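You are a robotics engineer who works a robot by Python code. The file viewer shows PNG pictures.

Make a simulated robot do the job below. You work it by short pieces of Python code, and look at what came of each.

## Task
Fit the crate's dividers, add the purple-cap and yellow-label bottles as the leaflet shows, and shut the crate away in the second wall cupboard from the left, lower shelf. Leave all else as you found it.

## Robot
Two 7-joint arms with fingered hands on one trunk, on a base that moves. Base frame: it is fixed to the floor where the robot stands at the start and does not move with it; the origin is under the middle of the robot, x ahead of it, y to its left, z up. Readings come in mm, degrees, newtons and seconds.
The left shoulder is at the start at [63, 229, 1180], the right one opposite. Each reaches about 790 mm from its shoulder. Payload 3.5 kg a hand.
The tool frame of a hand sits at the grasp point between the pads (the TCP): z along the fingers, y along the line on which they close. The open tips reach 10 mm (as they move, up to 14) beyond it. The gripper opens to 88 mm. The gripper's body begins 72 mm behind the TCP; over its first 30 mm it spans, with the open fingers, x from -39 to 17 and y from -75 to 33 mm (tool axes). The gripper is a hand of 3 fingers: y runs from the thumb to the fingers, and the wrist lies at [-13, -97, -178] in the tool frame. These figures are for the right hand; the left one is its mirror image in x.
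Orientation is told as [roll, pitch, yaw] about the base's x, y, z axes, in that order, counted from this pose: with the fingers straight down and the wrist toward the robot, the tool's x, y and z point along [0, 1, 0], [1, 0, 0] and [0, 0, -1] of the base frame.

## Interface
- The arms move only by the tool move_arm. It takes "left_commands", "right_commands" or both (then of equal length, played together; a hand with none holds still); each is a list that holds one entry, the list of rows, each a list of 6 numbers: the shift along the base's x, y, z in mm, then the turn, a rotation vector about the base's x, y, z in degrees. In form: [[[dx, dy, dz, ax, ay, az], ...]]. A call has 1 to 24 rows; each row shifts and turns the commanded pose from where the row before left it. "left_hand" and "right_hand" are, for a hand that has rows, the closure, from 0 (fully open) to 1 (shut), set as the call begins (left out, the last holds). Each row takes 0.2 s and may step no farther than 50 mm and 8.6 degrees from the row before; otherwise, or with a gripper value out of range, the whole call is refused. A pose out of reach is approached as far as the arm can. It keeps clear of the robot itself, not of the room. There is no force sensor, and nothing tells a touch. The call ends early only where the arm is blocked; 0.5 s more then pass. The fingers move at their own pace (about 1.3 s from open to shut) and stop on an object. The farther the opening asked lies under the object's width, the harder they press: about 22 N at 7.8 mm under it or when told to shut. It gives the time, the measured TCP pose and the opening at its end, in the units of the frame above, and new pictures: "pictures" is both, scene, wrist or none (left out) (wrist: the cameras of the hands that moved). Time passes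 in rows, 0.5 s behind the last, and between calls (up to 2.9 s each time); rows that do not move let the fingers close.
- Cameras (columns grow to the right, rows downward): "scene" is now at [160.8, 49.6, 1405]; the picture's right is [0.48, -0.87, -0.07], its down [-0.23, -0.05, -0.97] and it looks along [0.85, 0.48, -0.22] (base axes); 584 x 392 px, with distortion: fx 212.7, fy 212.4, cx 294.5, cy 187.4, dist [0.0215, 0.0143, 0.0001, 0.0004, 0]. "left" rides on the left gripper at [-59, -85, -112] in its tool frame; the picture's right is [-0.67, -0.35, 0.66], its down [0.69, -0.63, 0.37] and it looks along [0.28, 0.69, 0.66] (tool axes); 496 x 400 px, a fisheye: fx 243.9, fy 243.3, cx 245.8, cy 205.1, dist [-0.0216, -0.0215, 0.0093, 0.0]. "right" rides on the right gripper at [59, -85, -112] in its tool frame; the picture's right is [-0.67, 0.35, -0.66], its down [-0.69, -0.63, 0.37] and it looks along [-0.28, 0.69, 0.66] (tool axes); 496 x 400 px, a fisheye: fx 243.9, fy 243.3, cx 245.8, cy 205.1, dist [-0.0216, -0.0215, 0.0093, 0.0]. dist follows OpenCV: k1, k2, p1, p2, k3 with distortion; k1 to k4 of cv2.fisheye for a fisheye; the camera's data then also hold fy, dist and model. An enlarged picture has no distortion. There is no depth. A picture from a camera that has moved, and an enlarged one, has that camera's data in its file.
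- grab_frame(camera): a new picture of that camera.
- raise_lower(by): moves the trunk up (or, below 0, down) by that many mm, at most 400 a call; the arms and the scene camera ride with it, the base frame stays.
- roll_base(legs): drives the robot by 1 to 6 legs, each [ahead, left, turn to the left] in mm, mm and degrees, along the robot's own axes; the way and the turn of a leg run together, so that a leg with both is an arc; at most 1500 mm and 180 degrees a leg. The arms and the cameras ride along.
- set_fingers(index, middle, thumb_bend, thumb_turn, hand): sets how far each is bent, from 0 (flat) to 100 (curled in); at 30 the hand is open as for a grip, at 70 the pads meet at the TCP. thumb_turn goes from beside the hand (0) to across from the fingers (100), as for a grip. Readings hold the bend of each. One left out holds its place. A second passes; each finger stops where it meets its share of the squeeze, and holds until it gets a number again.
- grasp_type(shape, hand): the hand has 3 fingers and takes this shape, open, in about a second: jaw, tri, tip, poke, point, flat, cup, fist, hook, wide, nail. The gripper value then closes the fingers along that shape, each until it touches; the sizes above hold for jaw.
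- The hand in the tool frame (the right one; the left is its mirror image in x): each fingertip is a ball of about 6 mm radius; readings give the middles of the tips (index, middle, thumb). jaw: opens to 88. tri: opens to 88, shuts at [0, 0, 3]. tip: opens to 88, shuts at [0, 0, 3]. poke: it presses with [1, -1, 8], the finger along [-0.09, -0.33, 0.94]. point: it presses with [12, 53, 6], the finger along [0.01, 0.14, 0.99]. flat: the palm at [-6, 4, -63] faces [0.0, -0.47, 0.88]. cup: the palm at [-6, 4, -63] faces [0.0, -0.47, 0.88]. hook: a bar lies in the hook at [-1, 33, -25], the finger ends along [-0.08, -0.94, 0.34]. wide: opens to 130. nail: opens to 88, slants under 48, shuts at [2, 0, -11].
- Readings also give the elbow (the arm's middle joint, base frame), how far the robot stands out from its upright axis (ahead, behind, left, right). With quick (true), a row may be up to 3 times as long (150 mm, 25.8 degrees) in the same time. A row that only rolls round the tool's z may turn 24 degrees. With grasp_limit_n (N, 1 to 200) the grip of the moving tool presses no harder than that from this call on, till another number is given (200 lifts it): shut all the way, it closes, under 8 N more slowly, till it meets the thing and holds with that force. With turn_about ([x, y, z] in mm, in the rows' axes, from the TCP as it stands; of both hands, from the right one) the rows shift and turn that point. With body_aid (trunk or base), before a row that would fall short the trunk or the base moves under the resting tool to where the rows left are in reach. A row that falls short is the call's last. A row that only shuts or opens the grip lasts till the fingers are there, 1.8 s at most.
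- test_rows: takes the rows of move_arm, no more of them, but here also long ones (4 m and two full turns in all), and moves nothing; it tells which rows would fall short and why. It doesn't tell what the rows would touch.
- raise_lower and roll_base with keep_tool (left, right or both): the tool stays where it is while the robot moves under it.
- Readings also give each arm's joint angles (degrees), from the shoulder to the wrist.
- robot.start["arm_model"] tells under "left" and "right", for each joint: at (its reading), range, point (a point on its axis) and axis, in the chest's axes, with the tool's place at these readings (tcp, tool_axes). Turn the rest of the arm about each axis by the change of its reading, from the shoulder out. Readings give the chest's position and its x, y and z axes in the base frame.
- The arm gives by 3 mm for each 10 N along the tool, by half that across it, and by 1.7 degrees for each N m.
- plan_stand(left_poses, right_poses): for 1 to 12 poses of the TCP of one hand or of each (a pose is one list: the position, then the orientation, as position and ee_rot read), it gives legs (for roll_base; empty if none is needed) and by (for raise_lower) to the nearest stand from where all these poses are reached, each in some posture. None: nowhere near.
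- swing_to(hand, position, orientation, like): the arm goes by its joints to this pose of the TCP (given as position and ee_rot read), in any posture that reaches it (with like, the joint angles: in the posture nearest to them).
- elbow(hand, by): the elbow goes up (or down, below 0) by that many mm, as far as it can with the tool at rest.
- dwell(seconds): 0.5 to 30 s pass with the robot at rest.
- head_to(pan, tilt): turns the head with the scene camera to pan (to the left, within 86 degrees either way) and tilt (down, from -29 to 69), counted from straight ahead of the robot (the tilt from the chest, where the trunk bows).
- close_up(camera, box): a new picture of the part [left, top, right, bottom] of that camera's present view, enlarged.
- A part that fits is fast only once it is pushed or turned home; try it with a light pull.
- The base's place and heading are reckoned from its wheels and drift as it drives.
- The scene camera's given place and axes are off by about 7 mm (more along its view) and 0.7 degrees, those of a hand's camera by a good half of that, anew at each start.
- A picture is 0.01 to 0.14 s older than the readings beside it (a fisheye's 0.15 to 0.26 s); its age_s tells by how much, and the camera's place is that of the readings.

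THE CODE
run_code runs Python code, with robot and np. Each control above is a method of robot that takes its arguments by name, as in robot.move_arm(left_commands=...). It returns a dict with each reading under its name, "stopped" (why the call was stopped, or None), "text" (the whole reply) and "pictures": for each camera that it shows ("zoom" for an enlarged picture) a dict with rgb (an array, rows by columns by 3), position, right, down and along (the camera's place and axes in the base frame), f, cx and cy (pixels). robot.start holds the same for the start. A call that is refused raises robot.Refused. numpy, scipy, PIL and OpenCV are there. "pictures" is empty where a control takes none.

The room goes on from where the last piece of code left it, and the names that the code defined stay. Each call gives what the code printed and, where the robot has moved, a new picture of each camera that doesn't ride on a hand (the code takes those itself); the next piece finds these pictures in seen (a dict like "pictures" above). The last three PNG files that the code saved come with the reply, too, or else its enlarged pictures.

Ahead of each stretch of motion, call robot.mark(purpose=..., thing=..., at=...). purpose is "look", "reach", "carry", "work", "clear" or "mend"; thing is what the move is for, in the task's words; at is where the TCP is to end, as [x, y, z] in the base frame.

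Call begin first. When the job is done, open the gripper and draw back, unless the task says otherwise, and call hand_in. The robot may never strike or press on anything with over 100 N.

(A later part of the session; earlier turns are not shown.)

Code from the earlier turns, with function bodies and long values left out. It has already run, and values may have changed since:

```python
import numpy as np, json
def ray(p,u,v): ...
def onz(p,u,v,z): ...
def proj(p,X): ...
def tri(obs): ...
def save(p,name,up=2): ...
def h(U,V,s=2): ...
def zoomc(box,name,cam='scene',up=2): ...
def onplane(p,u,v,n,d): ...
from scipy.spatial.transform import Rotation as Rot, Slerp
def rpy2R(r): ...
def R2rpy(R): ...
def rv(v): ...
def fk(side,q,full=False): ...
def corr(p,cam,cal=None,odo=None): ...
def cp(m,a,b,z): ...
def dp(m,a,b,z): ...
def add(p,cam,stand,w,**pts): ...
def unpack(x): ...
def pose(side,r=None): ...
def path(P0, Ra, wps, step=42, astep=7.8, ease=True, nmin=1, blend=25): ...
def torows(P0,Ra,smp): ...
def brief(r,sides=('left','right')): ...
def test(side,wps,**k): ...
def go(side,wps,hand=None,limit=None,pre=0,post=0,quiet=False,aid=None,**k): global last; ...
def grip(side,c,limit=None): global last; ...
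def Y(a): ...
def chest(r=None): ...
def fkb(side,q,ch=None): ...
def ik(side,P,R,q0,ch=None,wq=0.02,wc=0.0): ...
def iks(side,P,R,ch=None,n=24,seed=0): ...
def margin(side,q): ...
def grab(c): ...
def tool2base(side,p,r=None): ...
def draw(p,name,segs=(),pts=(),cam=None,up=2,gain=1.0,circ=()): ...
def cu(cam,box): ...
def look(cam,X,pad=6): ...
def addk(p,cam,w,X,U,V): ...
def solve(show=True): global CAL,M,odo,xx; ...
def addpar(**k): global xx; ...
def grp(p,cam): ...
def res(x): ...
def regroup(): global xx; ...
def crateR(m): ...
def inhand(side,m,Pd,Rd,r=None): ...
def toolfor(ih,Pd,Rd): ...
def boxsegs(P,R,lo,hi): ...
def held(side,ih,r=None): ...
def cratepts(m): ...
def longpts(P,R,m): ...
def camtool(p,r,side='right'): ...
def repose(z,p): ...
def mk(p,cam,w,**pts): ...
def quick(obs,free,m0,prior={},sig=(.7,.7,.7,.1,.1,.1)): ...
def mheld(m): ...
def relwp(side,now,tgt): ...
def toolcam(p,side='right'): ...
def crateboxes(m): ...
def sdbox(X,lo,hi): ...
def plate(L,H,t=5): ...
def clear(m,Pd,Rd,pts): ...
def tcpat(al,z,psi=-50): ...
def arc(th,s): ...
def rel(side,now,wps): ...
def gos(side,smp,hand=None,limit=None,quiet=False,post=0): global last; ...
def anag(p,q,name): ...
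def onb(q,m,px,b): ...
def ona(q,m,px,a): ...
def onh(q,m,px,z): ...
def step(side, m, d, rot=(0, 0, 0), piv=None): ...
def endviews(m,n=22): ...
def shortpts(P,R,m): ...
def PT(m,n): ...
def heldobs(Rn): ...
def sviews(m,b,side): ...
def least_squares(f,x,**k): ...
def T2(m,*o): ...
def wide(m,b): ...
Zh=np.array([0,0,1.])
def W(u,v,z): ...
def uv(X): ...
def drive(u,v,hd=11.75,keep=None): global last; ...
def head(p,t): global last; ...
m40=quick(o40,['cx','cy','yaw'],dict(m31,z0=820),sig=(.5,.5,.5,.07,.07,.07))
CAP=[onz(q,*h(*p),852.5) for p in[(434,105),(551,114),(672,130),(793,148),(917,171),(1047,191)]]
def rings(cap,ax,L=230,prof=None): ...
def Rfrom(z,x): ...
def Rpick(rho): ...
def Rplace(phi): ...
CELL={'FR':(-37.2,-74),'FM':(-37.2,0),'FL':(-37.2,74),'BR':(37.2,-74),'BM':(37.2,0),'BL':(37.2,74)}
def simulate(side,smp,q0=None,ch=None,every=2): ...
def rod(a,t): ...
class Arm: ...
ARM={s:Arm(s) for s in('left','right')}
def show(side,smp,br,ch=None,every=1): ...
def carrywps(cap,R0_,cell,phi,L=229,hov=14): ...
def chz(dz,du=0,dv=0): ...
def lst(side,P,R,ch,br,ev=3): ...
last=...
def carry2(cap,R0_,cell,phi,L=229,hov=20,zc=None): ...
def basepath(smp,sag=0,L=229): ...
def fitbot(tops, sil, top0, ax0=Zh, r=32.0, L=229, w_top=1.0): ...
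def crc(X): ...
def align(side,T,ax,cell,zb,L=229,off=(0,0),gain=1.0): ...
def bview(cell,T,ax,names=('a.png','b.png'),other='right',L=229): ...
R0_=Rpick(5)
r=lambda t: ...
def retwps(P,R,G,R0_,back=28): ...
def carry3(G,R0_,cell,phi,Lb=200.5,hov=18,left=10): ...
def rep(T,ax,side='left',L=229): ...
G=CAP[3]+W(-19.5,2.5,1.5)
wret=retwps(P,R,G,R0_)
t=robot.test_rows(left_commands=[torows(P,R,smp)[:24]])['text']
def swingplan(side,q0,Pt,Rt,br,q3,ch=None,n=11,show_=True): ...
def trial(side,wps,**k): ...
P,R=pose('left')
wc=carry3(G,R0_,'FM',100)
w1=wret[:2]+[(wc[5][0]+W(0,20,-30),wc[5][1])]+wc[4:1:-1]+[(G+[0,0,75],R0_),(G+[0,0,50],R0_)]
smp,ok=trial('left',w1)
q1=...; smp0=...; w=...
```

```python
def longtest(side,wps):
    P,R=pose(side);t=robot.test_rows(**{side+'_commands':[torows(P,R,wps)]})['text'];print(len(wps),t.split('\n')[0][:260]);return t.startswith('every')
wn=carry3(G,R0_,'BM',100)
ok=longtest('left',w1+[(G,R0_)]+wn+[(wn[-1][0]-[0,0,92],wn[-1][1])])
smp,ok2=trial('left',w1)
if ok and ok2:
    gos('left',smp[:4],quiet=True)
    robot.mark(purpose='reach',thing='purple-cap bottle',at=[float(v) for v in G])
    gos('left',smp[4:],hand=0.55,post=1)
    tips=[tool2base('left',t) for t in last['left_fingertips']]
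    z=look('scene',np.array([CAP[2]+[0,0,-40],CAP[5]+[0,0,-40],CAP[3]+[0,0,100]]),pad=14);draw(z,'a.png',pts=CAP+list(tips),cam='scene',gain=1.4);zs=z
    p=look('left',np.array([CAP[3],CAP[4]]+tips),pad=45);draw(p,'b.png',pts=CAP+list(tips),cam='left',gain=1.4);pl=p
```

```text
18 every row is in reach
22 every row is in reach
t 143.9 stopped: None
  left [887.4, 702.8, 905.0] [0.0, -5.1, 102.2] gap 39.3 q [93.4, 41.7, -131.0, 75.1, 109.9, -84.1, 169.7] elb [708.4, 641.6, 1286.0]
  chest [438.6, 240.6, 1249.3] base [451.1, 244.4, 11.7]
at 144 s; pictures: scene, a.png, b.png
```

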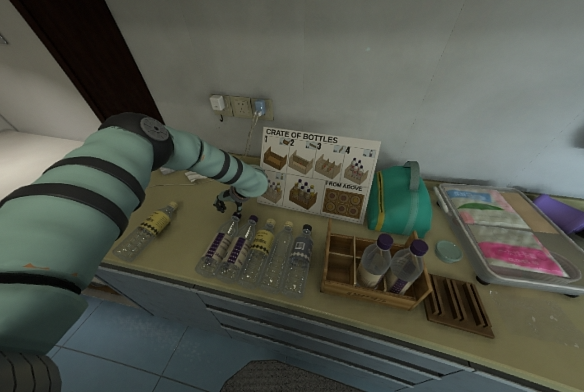

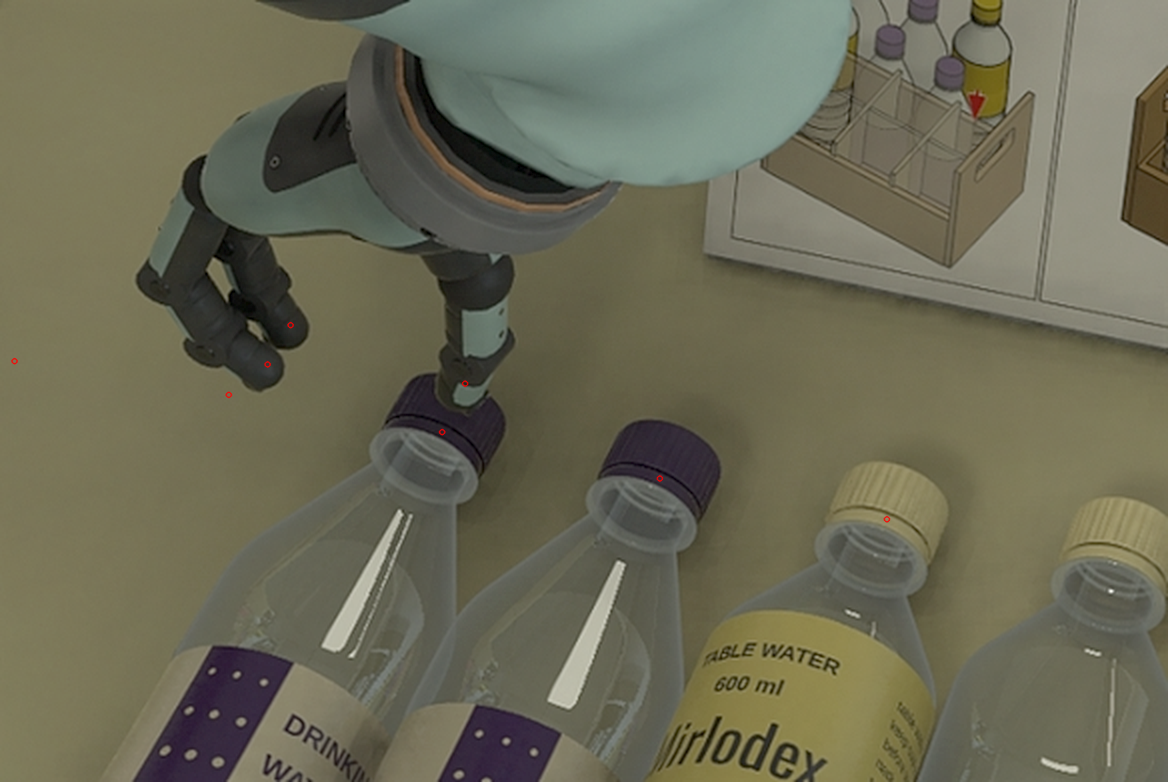

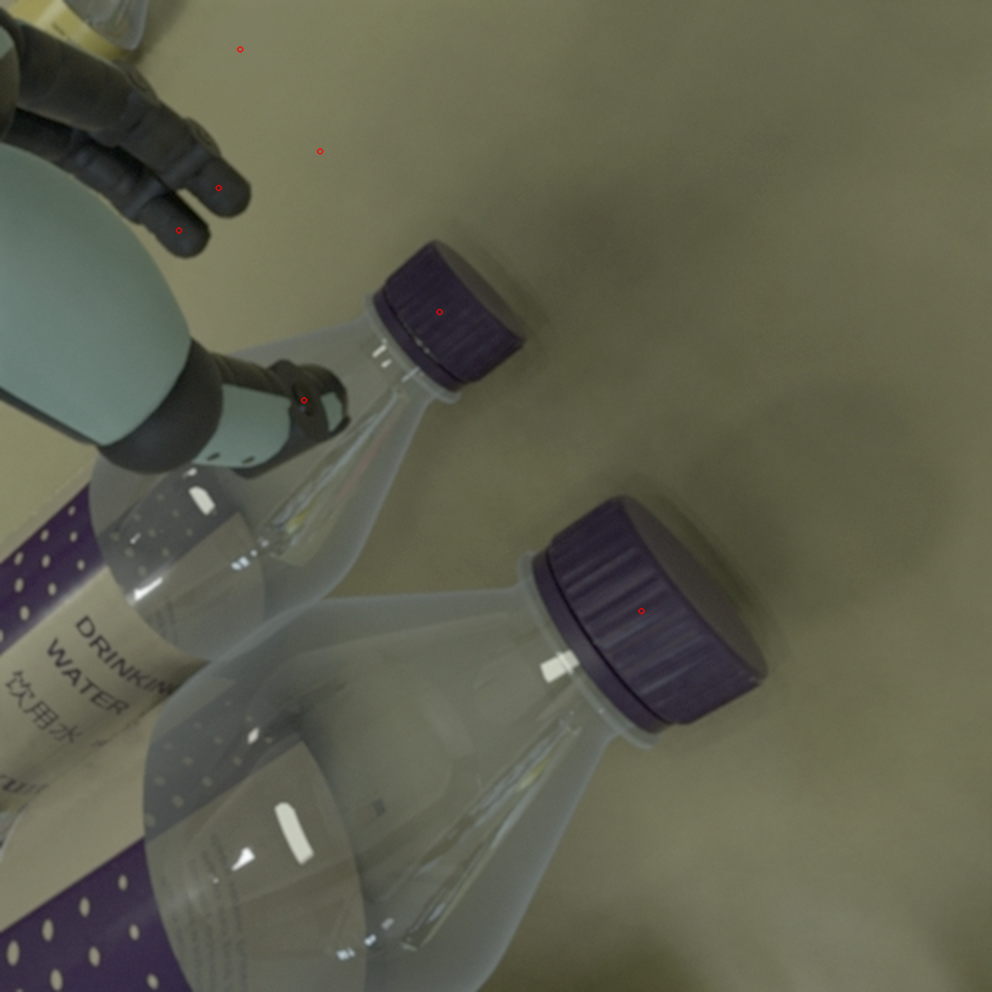

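```python
def endpose(cell,phi,zb,off=(0,0),Tt=(-25.6,-3,-7),at=(-56.7,1.7,-8),L=229,Rp=None):
    R1=Rplace(phi) if Rp is None else Rp;at=np.array(at)/np.linalg.norm(at);ax=R1@at;k=np.cross(ax,Zh);s_=np.linalg.norm(k)
    R1=rv(k/s_*np.degrees(np.arcsin(s_)))@R1
    T=cp(m40,CELL[cell][0]+off[0],CELL[cell][1]+off[1],zb+L);return T-R1@np.array(Tt),R1
def carry4(G,R0_,cell,phi,off=(5,8),zb=98,**k):
    Pe,R1=endpose(cell,phi,zb,off,**k)
    sl=Slerp([0,1],Rot.from_matrix([R0_,R1]));r=lambda t:sl(t).as_matrix()
    zc=Pe[2]+(139+20-zb);u,v,_=uv(G);ut,vt,_=uv(Pe);v3=min(v-130,.5*(v+230))
    return [(G+W(0,8,25),r(.01)),(G+W(0,10,70),r(.03)),(W(u-2,v-12,1005),r(.17)),(W(u-10,v-62,1085),r(.44)),(W(990,v3,1152),r(.76)),(W(.5*(ut+980),min(max(vt+90,225),v3-30),zc),r(.97)),(np.r_[Pe[:2],zc],R1),(Pe,R1)]
wn=carry4(G,R0_,'BM',98)
ok=longtest('left',[(G,R0_)]+wn+[(wn[-1][0]-[0,0,92],wn[-1][1])])
smpc=path(G,R0_,wn,step=46,astep=8.2);print(len(smpc));print(basepath(smpc,8,209.5).round(0)[::2])
if ok:
    go('left',[(G,R0_)],step=25)
    grip('left',1.0,8)
    P,R=pose('left')
    z=look('scene',np.array([W(790,620,820),W(790,330,820),W(1060,620,920),W(1060,330,900)]),pad=6);draw(z,'a.png',pts=CAP,cam='scene',gain=1.4);zs=z
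    p=look('left',np.array([P+W(30,0,0),P-W(50,0,0),P+W(0,30,0),P-W(0,30,0)]),pad=40);draw(p,'b.png',pts=[CAP[3]]+[tool2base('left',t) for t in last['left_fingertips']],cam='left',gain=1.4);pl=p
    smp,ok=trial('left',wn,blend=18)
```

```text
10 every row is in reach
22
[[811. 517. 817.]
 [816. 534. 883.]
 [830. 541. 914.]
 [852. 536. 923.]
 [880. 516. 932.]
 [913. 480. 938.]
 [946. 430. 951.]
 [973. 323. 965.]
 [983. 208. 980.]
 [984. 113. 981.]
 [985.  58. 943.]]
t 145.1 stopped: None
  left [884.0, 704.9, 855.5] [0.1, -5.3, 101.5] gap 39.3 q [86.3, 37.8, -130.3, 68.1, 106.5, -80.5, 168.5] elb [707.7, 632.7, 1243.2]
  chest [438.6, 240.6, 1249.3] base [451.1, 244.4, 11.7]
t 146.2 stopped: None
  left [884.2, 704.9, 855.9] [0.1, -5.3, 101.5] gap 24.9 q [86.4, 37.8, -130.4, 68.2, 106.5, -80.5, 168.6] elb [710.7, 628.8, 1241.8]
  chest [438.7, 240.6, 1249.3] base [451.1, 244.4, 11.7]
  tips [[-5.0, 13.2, 3.9], [8.7, 20.1, 3.5], [0.2, -22.9, 3.0]] [63.0, 57.0, 56.0, 100.0]
22 every row is in reach
at 146 s; pictures: scene, a.png, b.png
```

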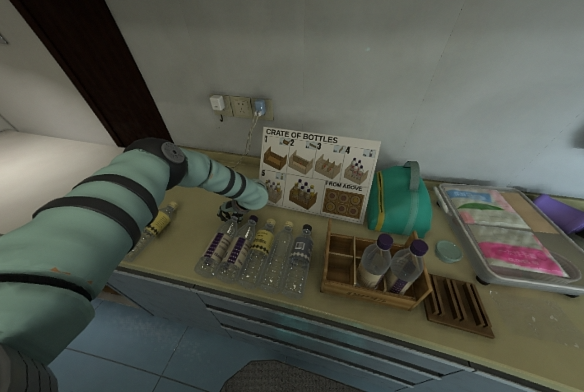

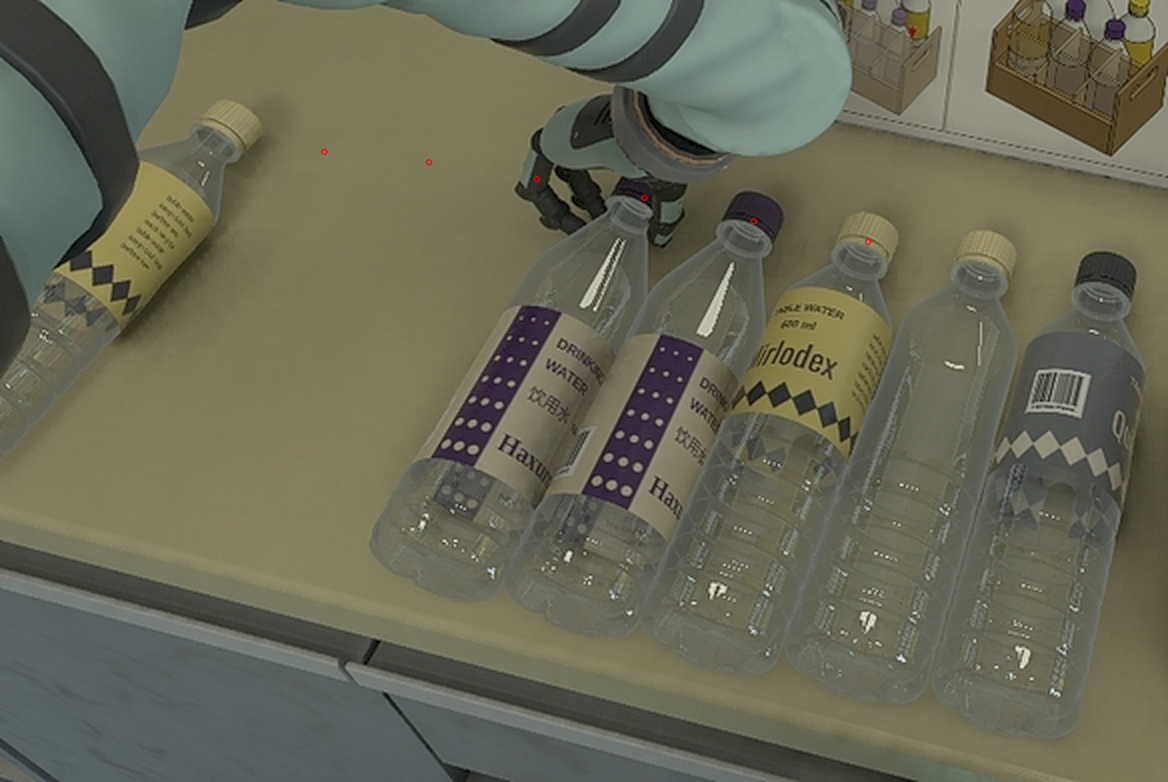

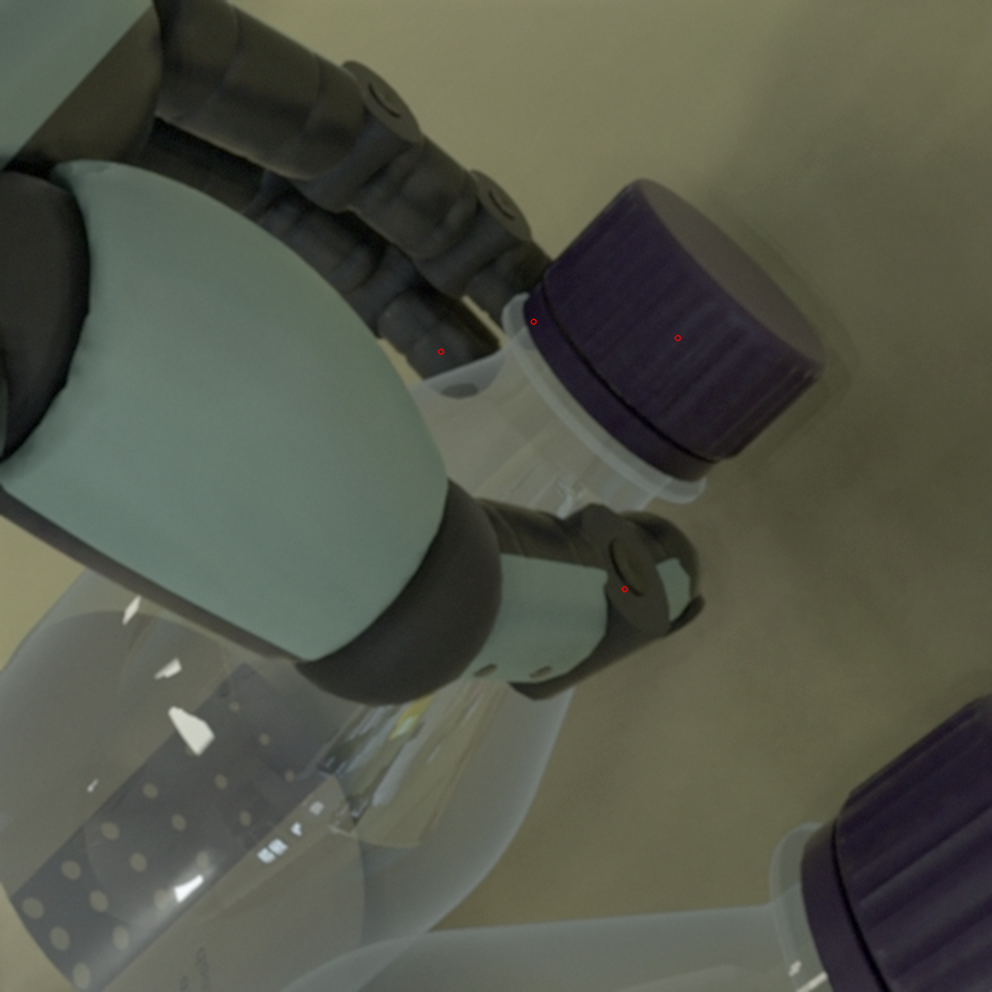

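```python
def vpath(P0,Ra,wps,steps,astep=8.2,blend=.45):
    Ps=np.array([P0]+[w[0] for w in wps],float);Rs=[Ra]+[w[1] for w in wps]
    steps=list(steps)+[steps[-1]]*(len(wps)-len(steps))
    seg=[max(np.linalg.norm(Ps[i+1]-Ps[i])/steps[i],Rot.from_matrix(Rs[i+1]@Rs[i].T).magnitude()*57.3/astep,1e-3) for i in range(len(wps))]
    s=np.r_[0,np.cumsum(seg)];tot=s[-1];sl=Slerp(s,Rot.from_matrix(np.array(Rs)))
    n=int(np.ceil(tot+1));w=np.ones(n)
    if n>=3: w[0]=w[-1]=.5
    out=[]
    for ti in np.cumsum(w)/w.sum()*tot:
        ti=min(ti,tot);b=min(blend,ti,tot-ti);tt=np.linspace(ti-b,ti+b,7)
        out.append((np.stack([np.interp(tt,s,Ps[:,j]) for j in range(3)],1).mean(0),sl(np.clip(tt,0,tot)).mean().as_matrix()))
    return out
def oktest(side,smp):
    P,R=pose(side);t=robot.test_rows(**{side+'_commands':[torows(P,R,smp)[:24]]})['text'];print(len(smp),t.split('\n')[0][:200]);return t.startswith('every')
P,R=pose('left')
smp=vpath(P,R,wn,[26,34,46,46,46,47,47,36])
robot.mark(purpose='carry',thing='purple-cap bottle',at=[float(v) for v in wn[-1][0]-[0,0,92]])
def predicted(side,Tt=(-25.6,-3,-7),at=(-56.7,1.7,-8)):
    P,R=pose(side);a=np.array(at)/np.linalg.norm(at);return P+R@np.array(Tt),R@a
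if oktest('left',smp):
    gos('left',smp,post=2);print(last['left_fingertips'],last['left_bend'])
    T,ax=predicted('left');zs,zr=bview('BM',T,ax)
```

```text
23 every row is in reach
t 152.4 stopped: None
  left [954.1, 259.2, 1120.8] [-82.0, -1.6, 3.5] gap 20.7 q [79.2, 43.3, -89.6, 100.0, 119.6, 22.2, 37.8] elb [696.2, 655.7, 1233.6]
  chest [438.7, 240.2, 1251.9] base [451.1, 244.4, 11.7]
[[-3.9, 12.8, 2.6], [9.0, 16.6, 2.8], [-0.6, -19.5, 4.1]] [64.0, 60.0, 59.0, 100.0]
at 152 s; pictures: scene, a.png, b.png
```

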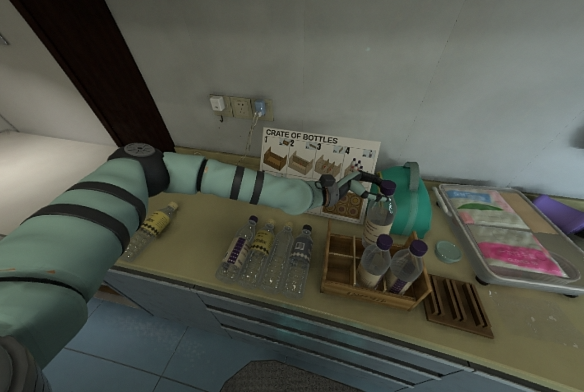

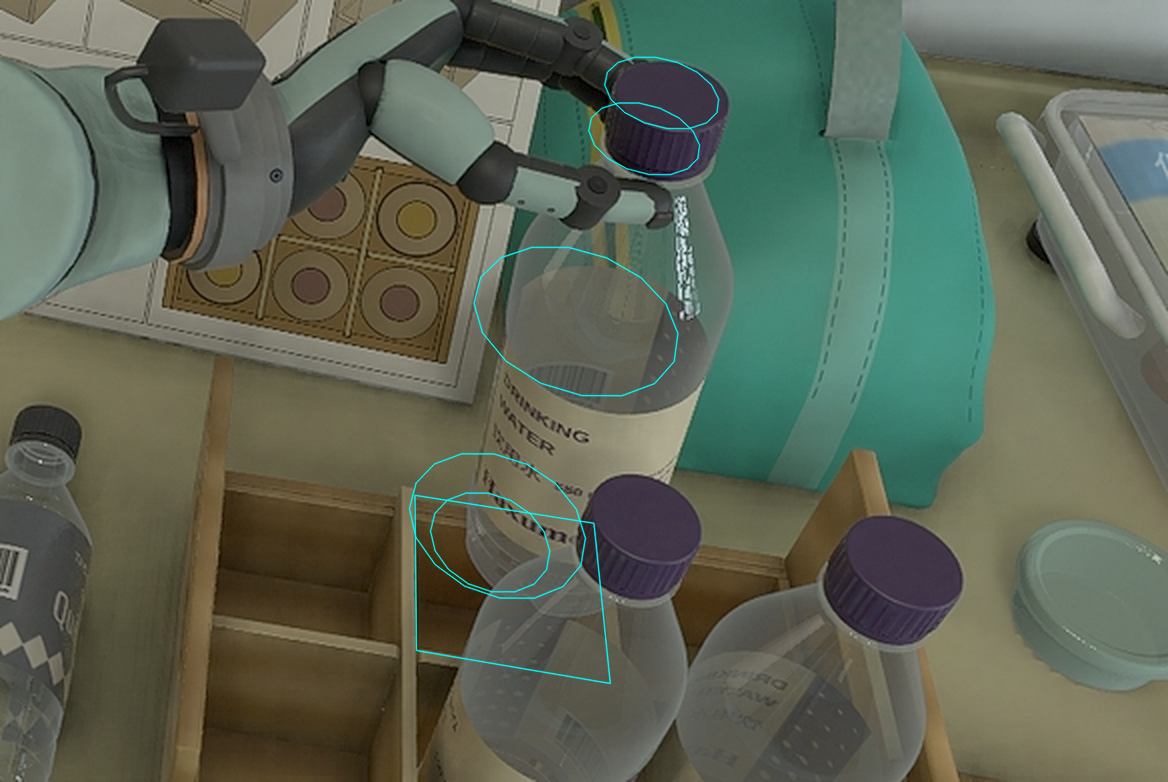

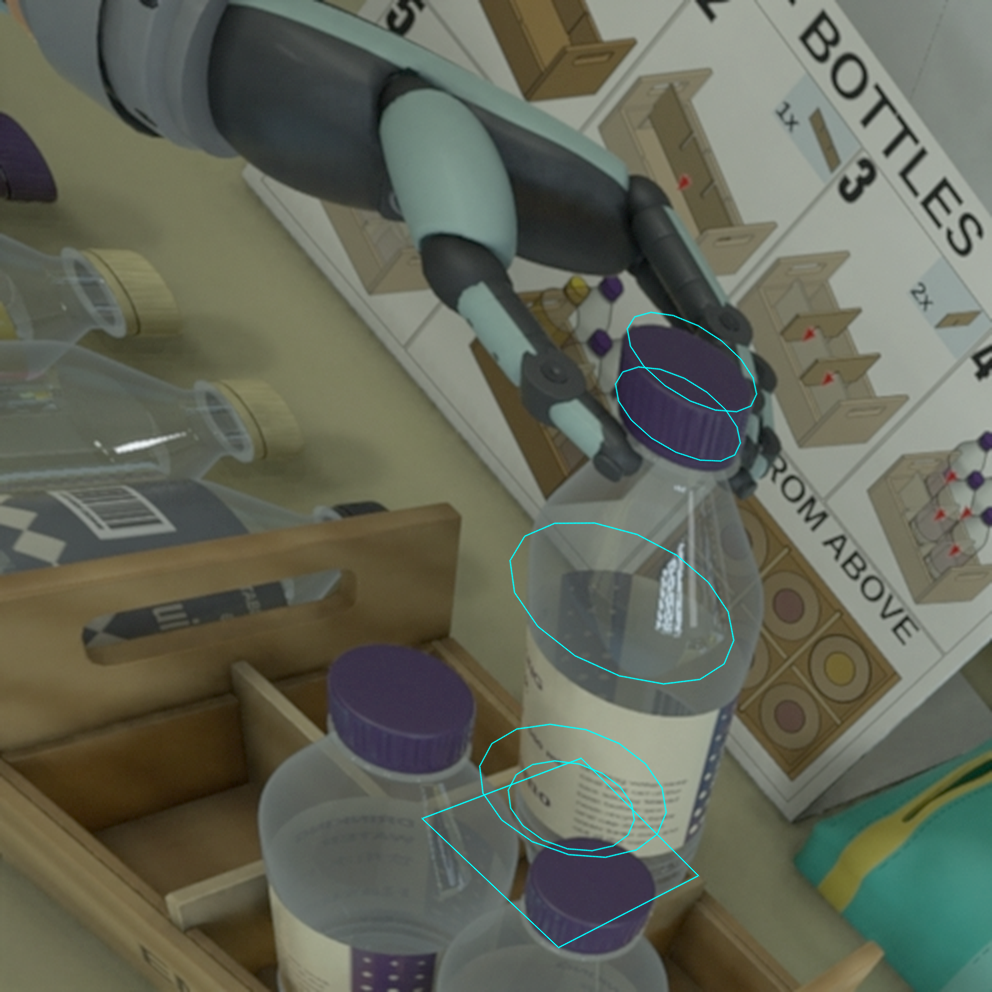

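```python
T,ax=fitbot([(zs,'scene',672,95),(zr,'right',686,370)],[(zs,'scene',503,345),(zs,'scene',479,470),(zs,'scene',703,385),(zs,'scene',678,465),(zr,'right',525,650),(zr,'right',520,770),(zr,'right',733,705),(zr,'right',708,820)],T,r=31)
rep(T,ax)
w2,T2_,ax2=align('left',T,ax,'BM',89,gain=0.9)
if longtest('left',[w2]):
    go('left',[w2],step=16,astep=3.5,post=2)
    zs,zr=bview('BM',T2_,ax2);print(last['left_fingertips'])
```

```text
res [-0.7 -0.1 -0.9  0.3  0.6  0.9  0.2 -0.1 -0.4  0.1  0.5  0.2 -0.8  1.1 -0.1 -0.1  0. ]
top [ 40.6   7.9 328.3] base [ 42.  -12.4 100.2] tilt [-0.4  5.1] top in tool [-27.3  -6.8  -4.5] axis in tool [-55.8   0.3 -12.8]
1 every row is in reach
t 153.5 stopped: None
  left [950.2, 253.2, 1110.1] [-77.4, -0.7, 3.1] gap 20.7 q [84.8, 42.7, -95.8, 100.9, 126.3, 23.9, 33.4] elb [702.6, 646.5, 1255.9]
  chest [438.7, 240.0, 1251.9] base [451.1, 244.4, 11.7]
[[-3.9, 12.8, 2.6], [9.0, 16.6, 2.8], [-0.6, -19.5, 4.1]]
at 154 s; pictures: scene, a.png, b.png
```

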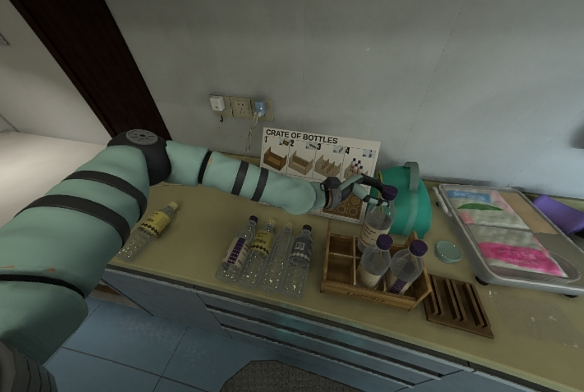

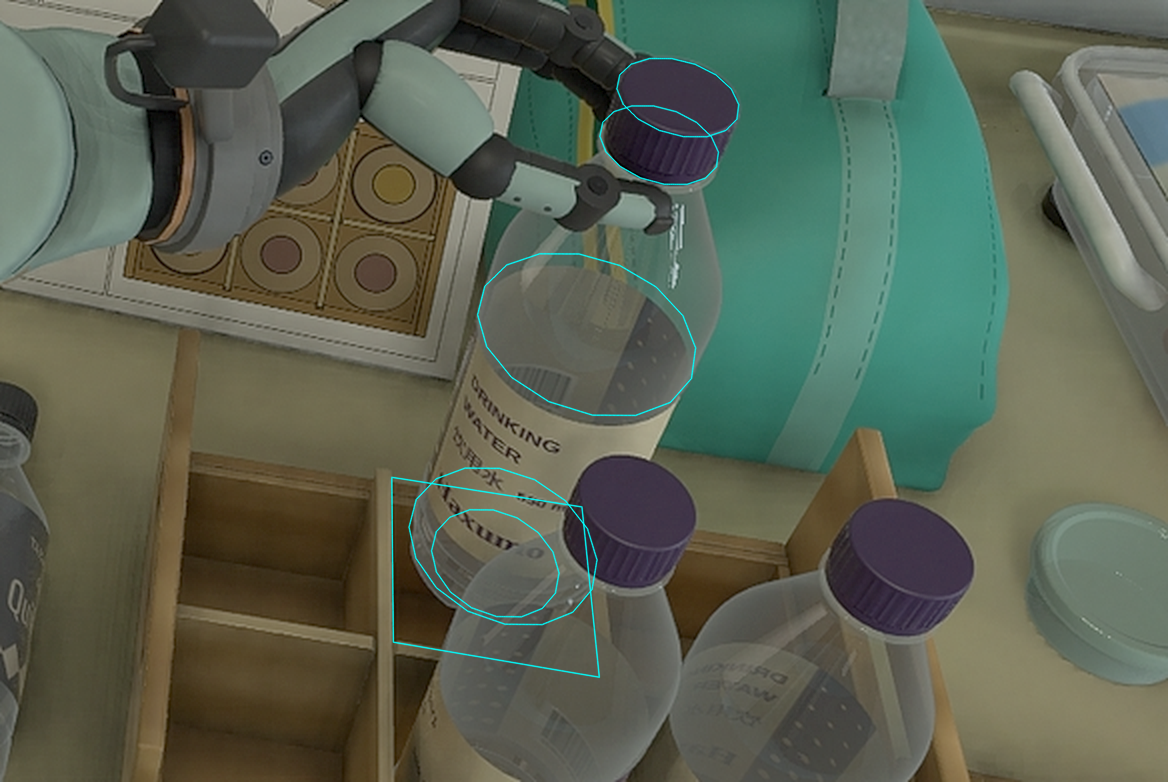

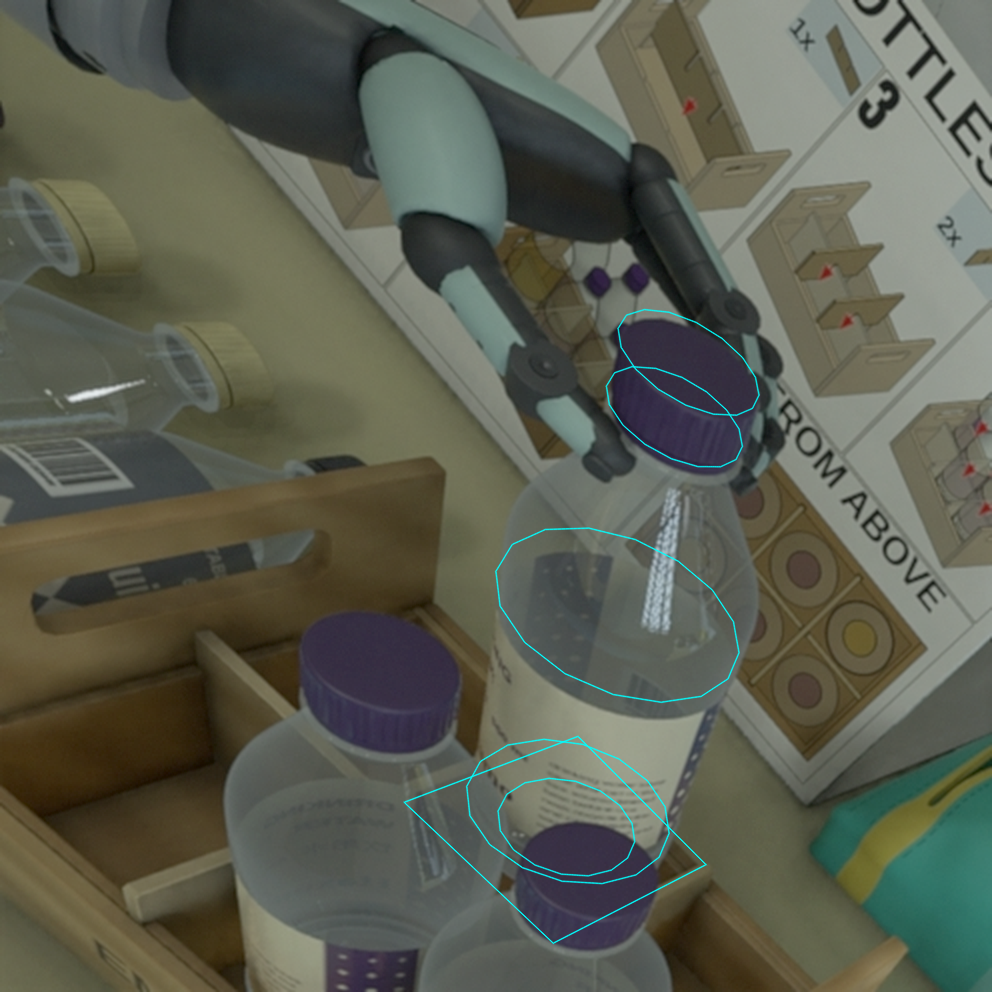

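```python
P,R=pose('left')
go('left',[(P+[0,0,-33.],R)],step=14,post=2)
T2_=T2_+[0,0,-33.]
zs,zr=bview('BM',T2_,ax2);print(last['left_fingertips'])
```

```text
t 155.0 stopped: None
  left [950.6, 252.2, 1077.3] [-77.4, -0.6, 3.1] gap 22.2 q [79.2, 40.3, -94.0, 97.5, 121.0, 23.3, 34.2] elb [702.3, 642.8, 1225.1]
  chest [438.7, 240.1, 1251.9] base [451.1, 244.4, 11.7]
[[-3.9, 12.8, 2.6], [8.0, 16.6, 3.6], [0.2, -18.4, 2.9]]
at 155 s; pictures: scene, a.png, b.png
```

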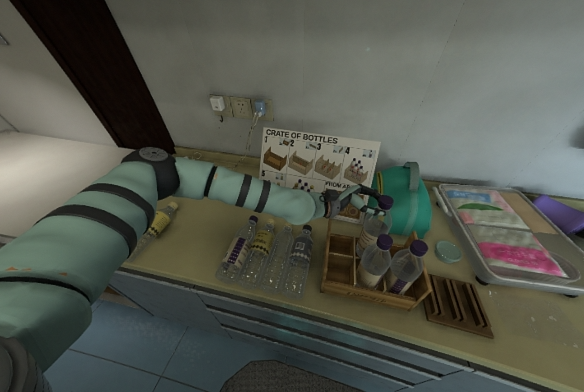

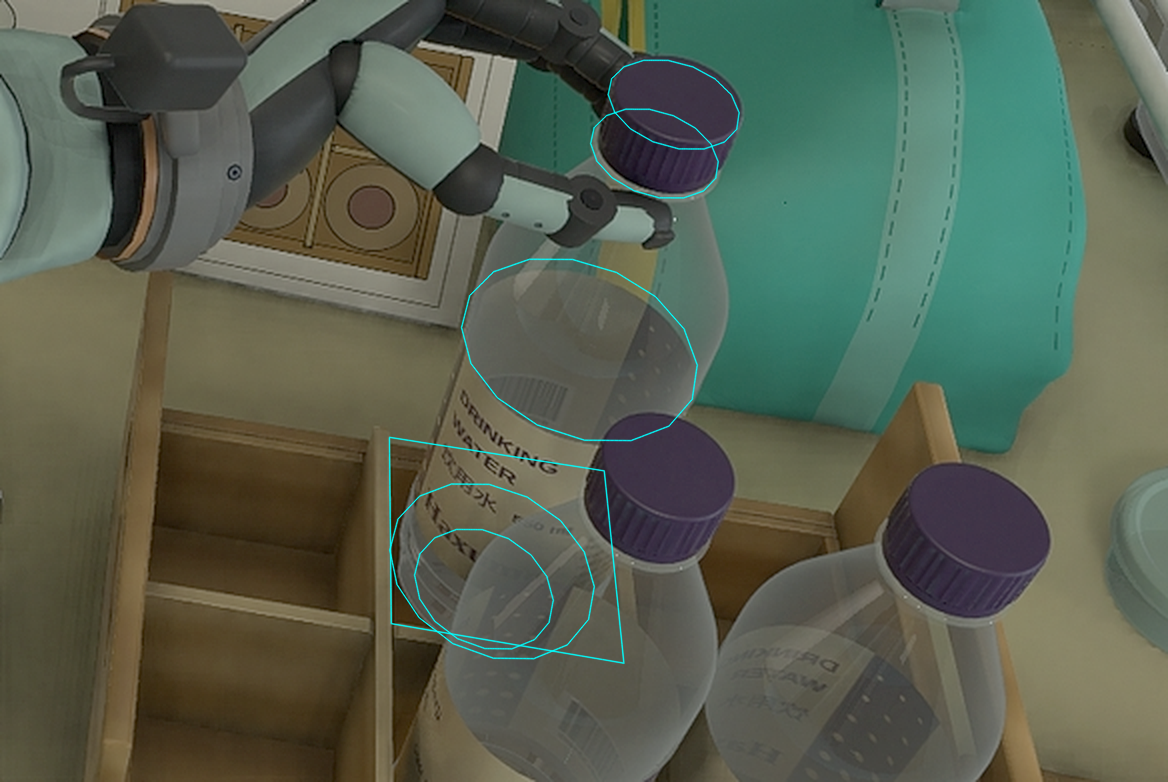

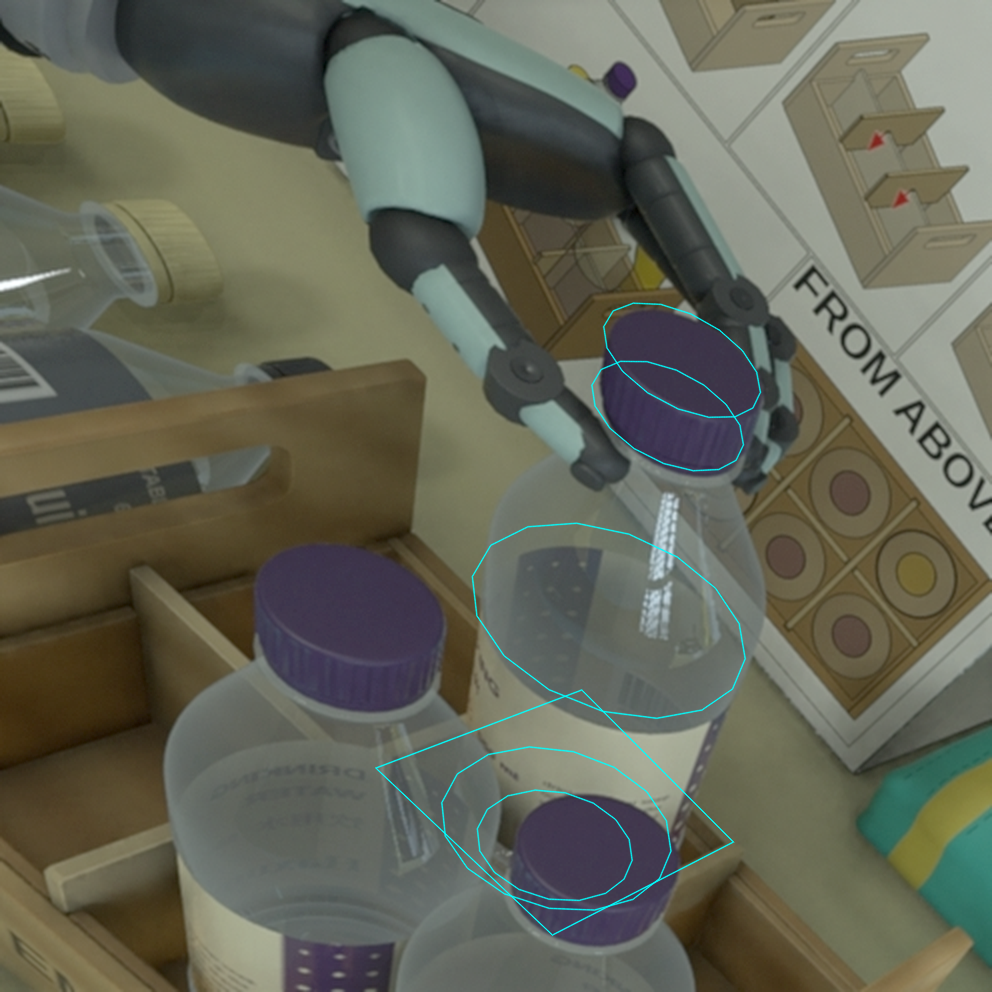

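```python
P,R=pose('left')
go('left',[(P+[0,0,-48.],R)],step=18)
P,R=pose('left')
robot.mark(purpose='clear',thing='purple-cap bottle',at=[float(v) for v in P-R[:,2]*80+[0,0,45]])
grip('left',0.49,8)
zs,zr=bview('BM',cp(m40,*CELL['BM'],234),Zh)
G=CAP[4]+W(-19.5,2.5,1.5)
P,R=pose('left')
R0_=Rpick(0)
wn=carry4(G,R0_,'BL',98,at=(-56.3,0.7,-10.4),Tt=(-26.5,-5,-6))
Q=P-R[:,2]*90+[0,0,35]
w1=[(P-R[:,2]*26+[0,0,-2],R),(Q,R),(wn[5][0]+W(0,10,-35),wn[5][1]),(wn[4][0]+W(0,15,-20),wn[4][1])]+wn[3:1:-1]+[(G+[0,0,75],R0_),(G+[0,0,50],R0_)]
print([uv(w[0]).round(0) for w in w1])
ok=longtest('left',w1+[(G,R0_)]+wn+[(wn[-1][0]-[0,0,92],wn[-1][1])])
smp,ok2=trial('left',w1)
```

```text
t 156.1 stopped: None
  left [949.8, 253.9, 1028.0] [-77.4, -0.6, 3.1] gap 22.2 q [70.1, 36.8, -90.0, 91.8, 110.4, 20.8, 38.0] elb [690.6, 637.2, 1175.1]
  chest [438.7, 240.1, 1251.9] base [451.1, 244.4, 11.7]
t 157.5 stopped: None
  left [949.9, 254.0, 1028.3] [-77.4, -0.6, 3.1] gap 43.8 q [70.2, 36.8, -90.1, 91.9, 110.6, 20.9, 37.8] elb [694.5, 640.0, 1177.9]
  chest [438.7, 240.0, 1251.9] base [451.1, 244.4, 11.7]
  tips [[-5.0, 27.6, 2.4], [8.9, 28.2, 3.2], [-0.2, -29.2, 1.3]] [50.0, 50.0, 52.0, 100.0]
[array([ 985.,   80., 1032.]), array([ 995.,  142., 1083.]), array([ 981.,  235., 1146.]), array([ 990.,  328., 1132.]), array([ 999.,  381., 1085.]), array([1007.,  431., 1005.]), array([1009.,  443.,  929.]), array([1009.,  443.,  904.])]
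18 every row is in reach
21 every row is in reach
at 158 s; pictures: scene, a.png, b.png
```

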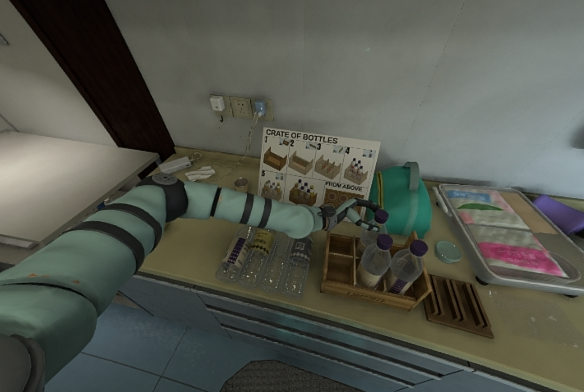

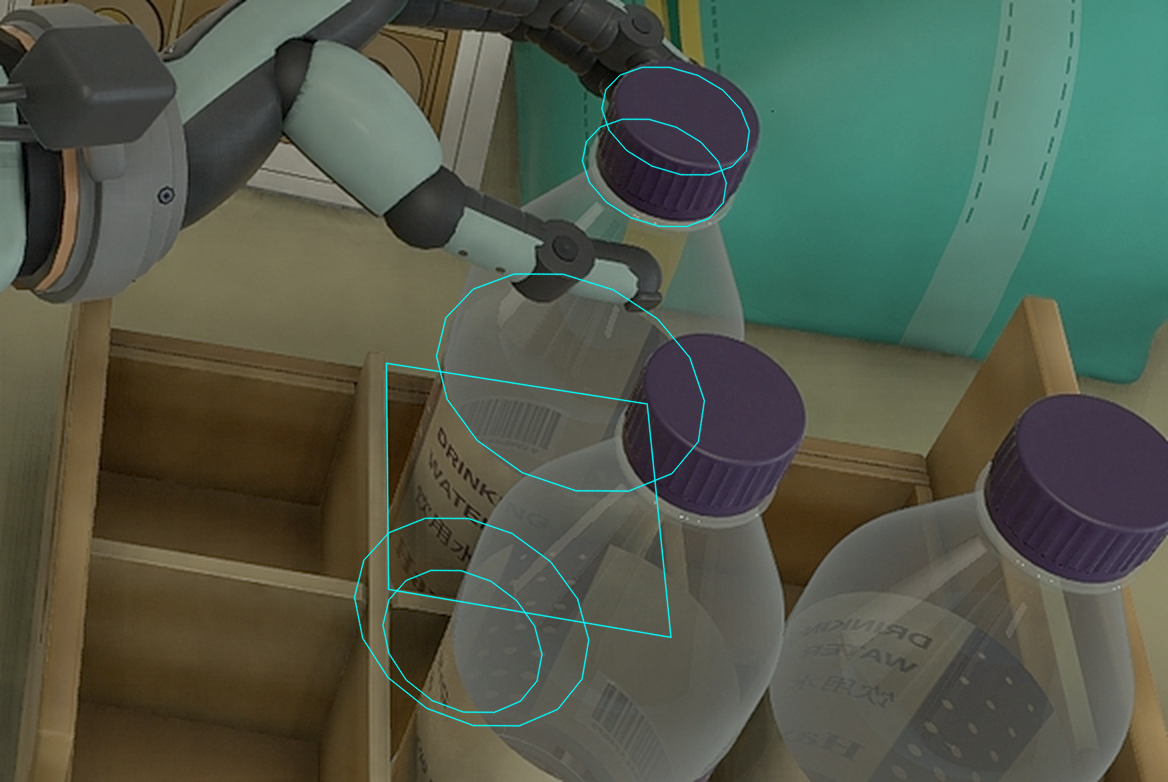

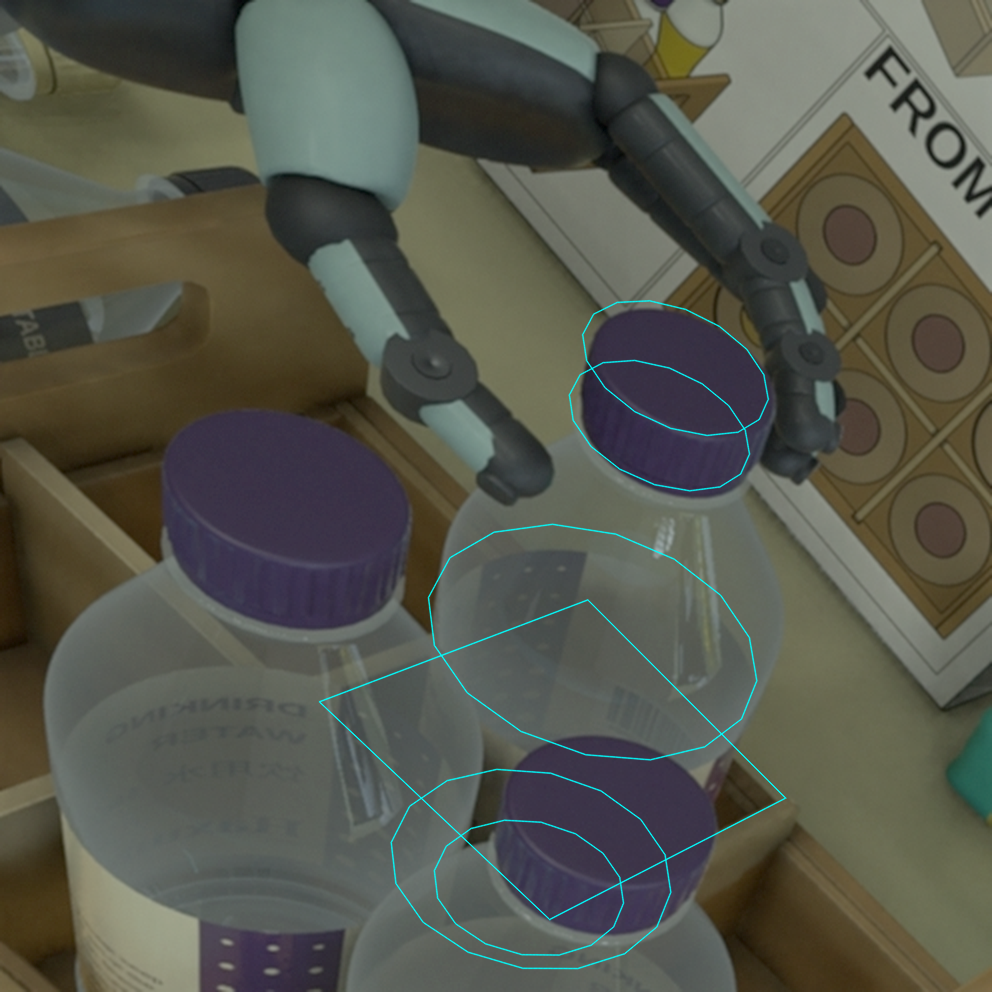

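```python
gos('left',smp[:3],quiet=True)
robot.mark(purpose='reach',thing='purple-cap bottle',at=[float(v) for v in G])
gos('left',smp[3:],hand=0.55,post=1)
tips=[tool2base('left',t) for t in last['left_fingertips']]
z=look('scene',np.array([CAP[3]+[0,0,-40],CAP[5]+W(0,-100,-40),CAP[4]+[0,0,100]]),pad=14);draw(z,'a.png',pts=CAP+list(tips),cam='scene',gain=1.4);zs=z
p=look('left',np.array([CAP[4],CAP[5]]+tips),pad=45);draw(p,'b.png',pts=CAP+list(tips),cam='left',gain=1.4);pl=p
ok=longtest('left',[(G,R0_)]+wn+[(wn[-1][0]-[0,0,92],wn[-1][1])])
```

```text
t 164.2 stopped: None
  left [897.6, 641.1, 904.4] [0.2, 0.0, 101.9] gap 39.4 q [94.3, 38.4, -127.3, 76.6, 113.5, -84.5, 172.2] elb [716.1, 621.9, 1287.6]
  chest [437.3, 239.8, 1251.4] base [451.1, 244.4, 11.7]
10 every row is in reach
at 164 s; pictures: scene, a.png, b.png
```

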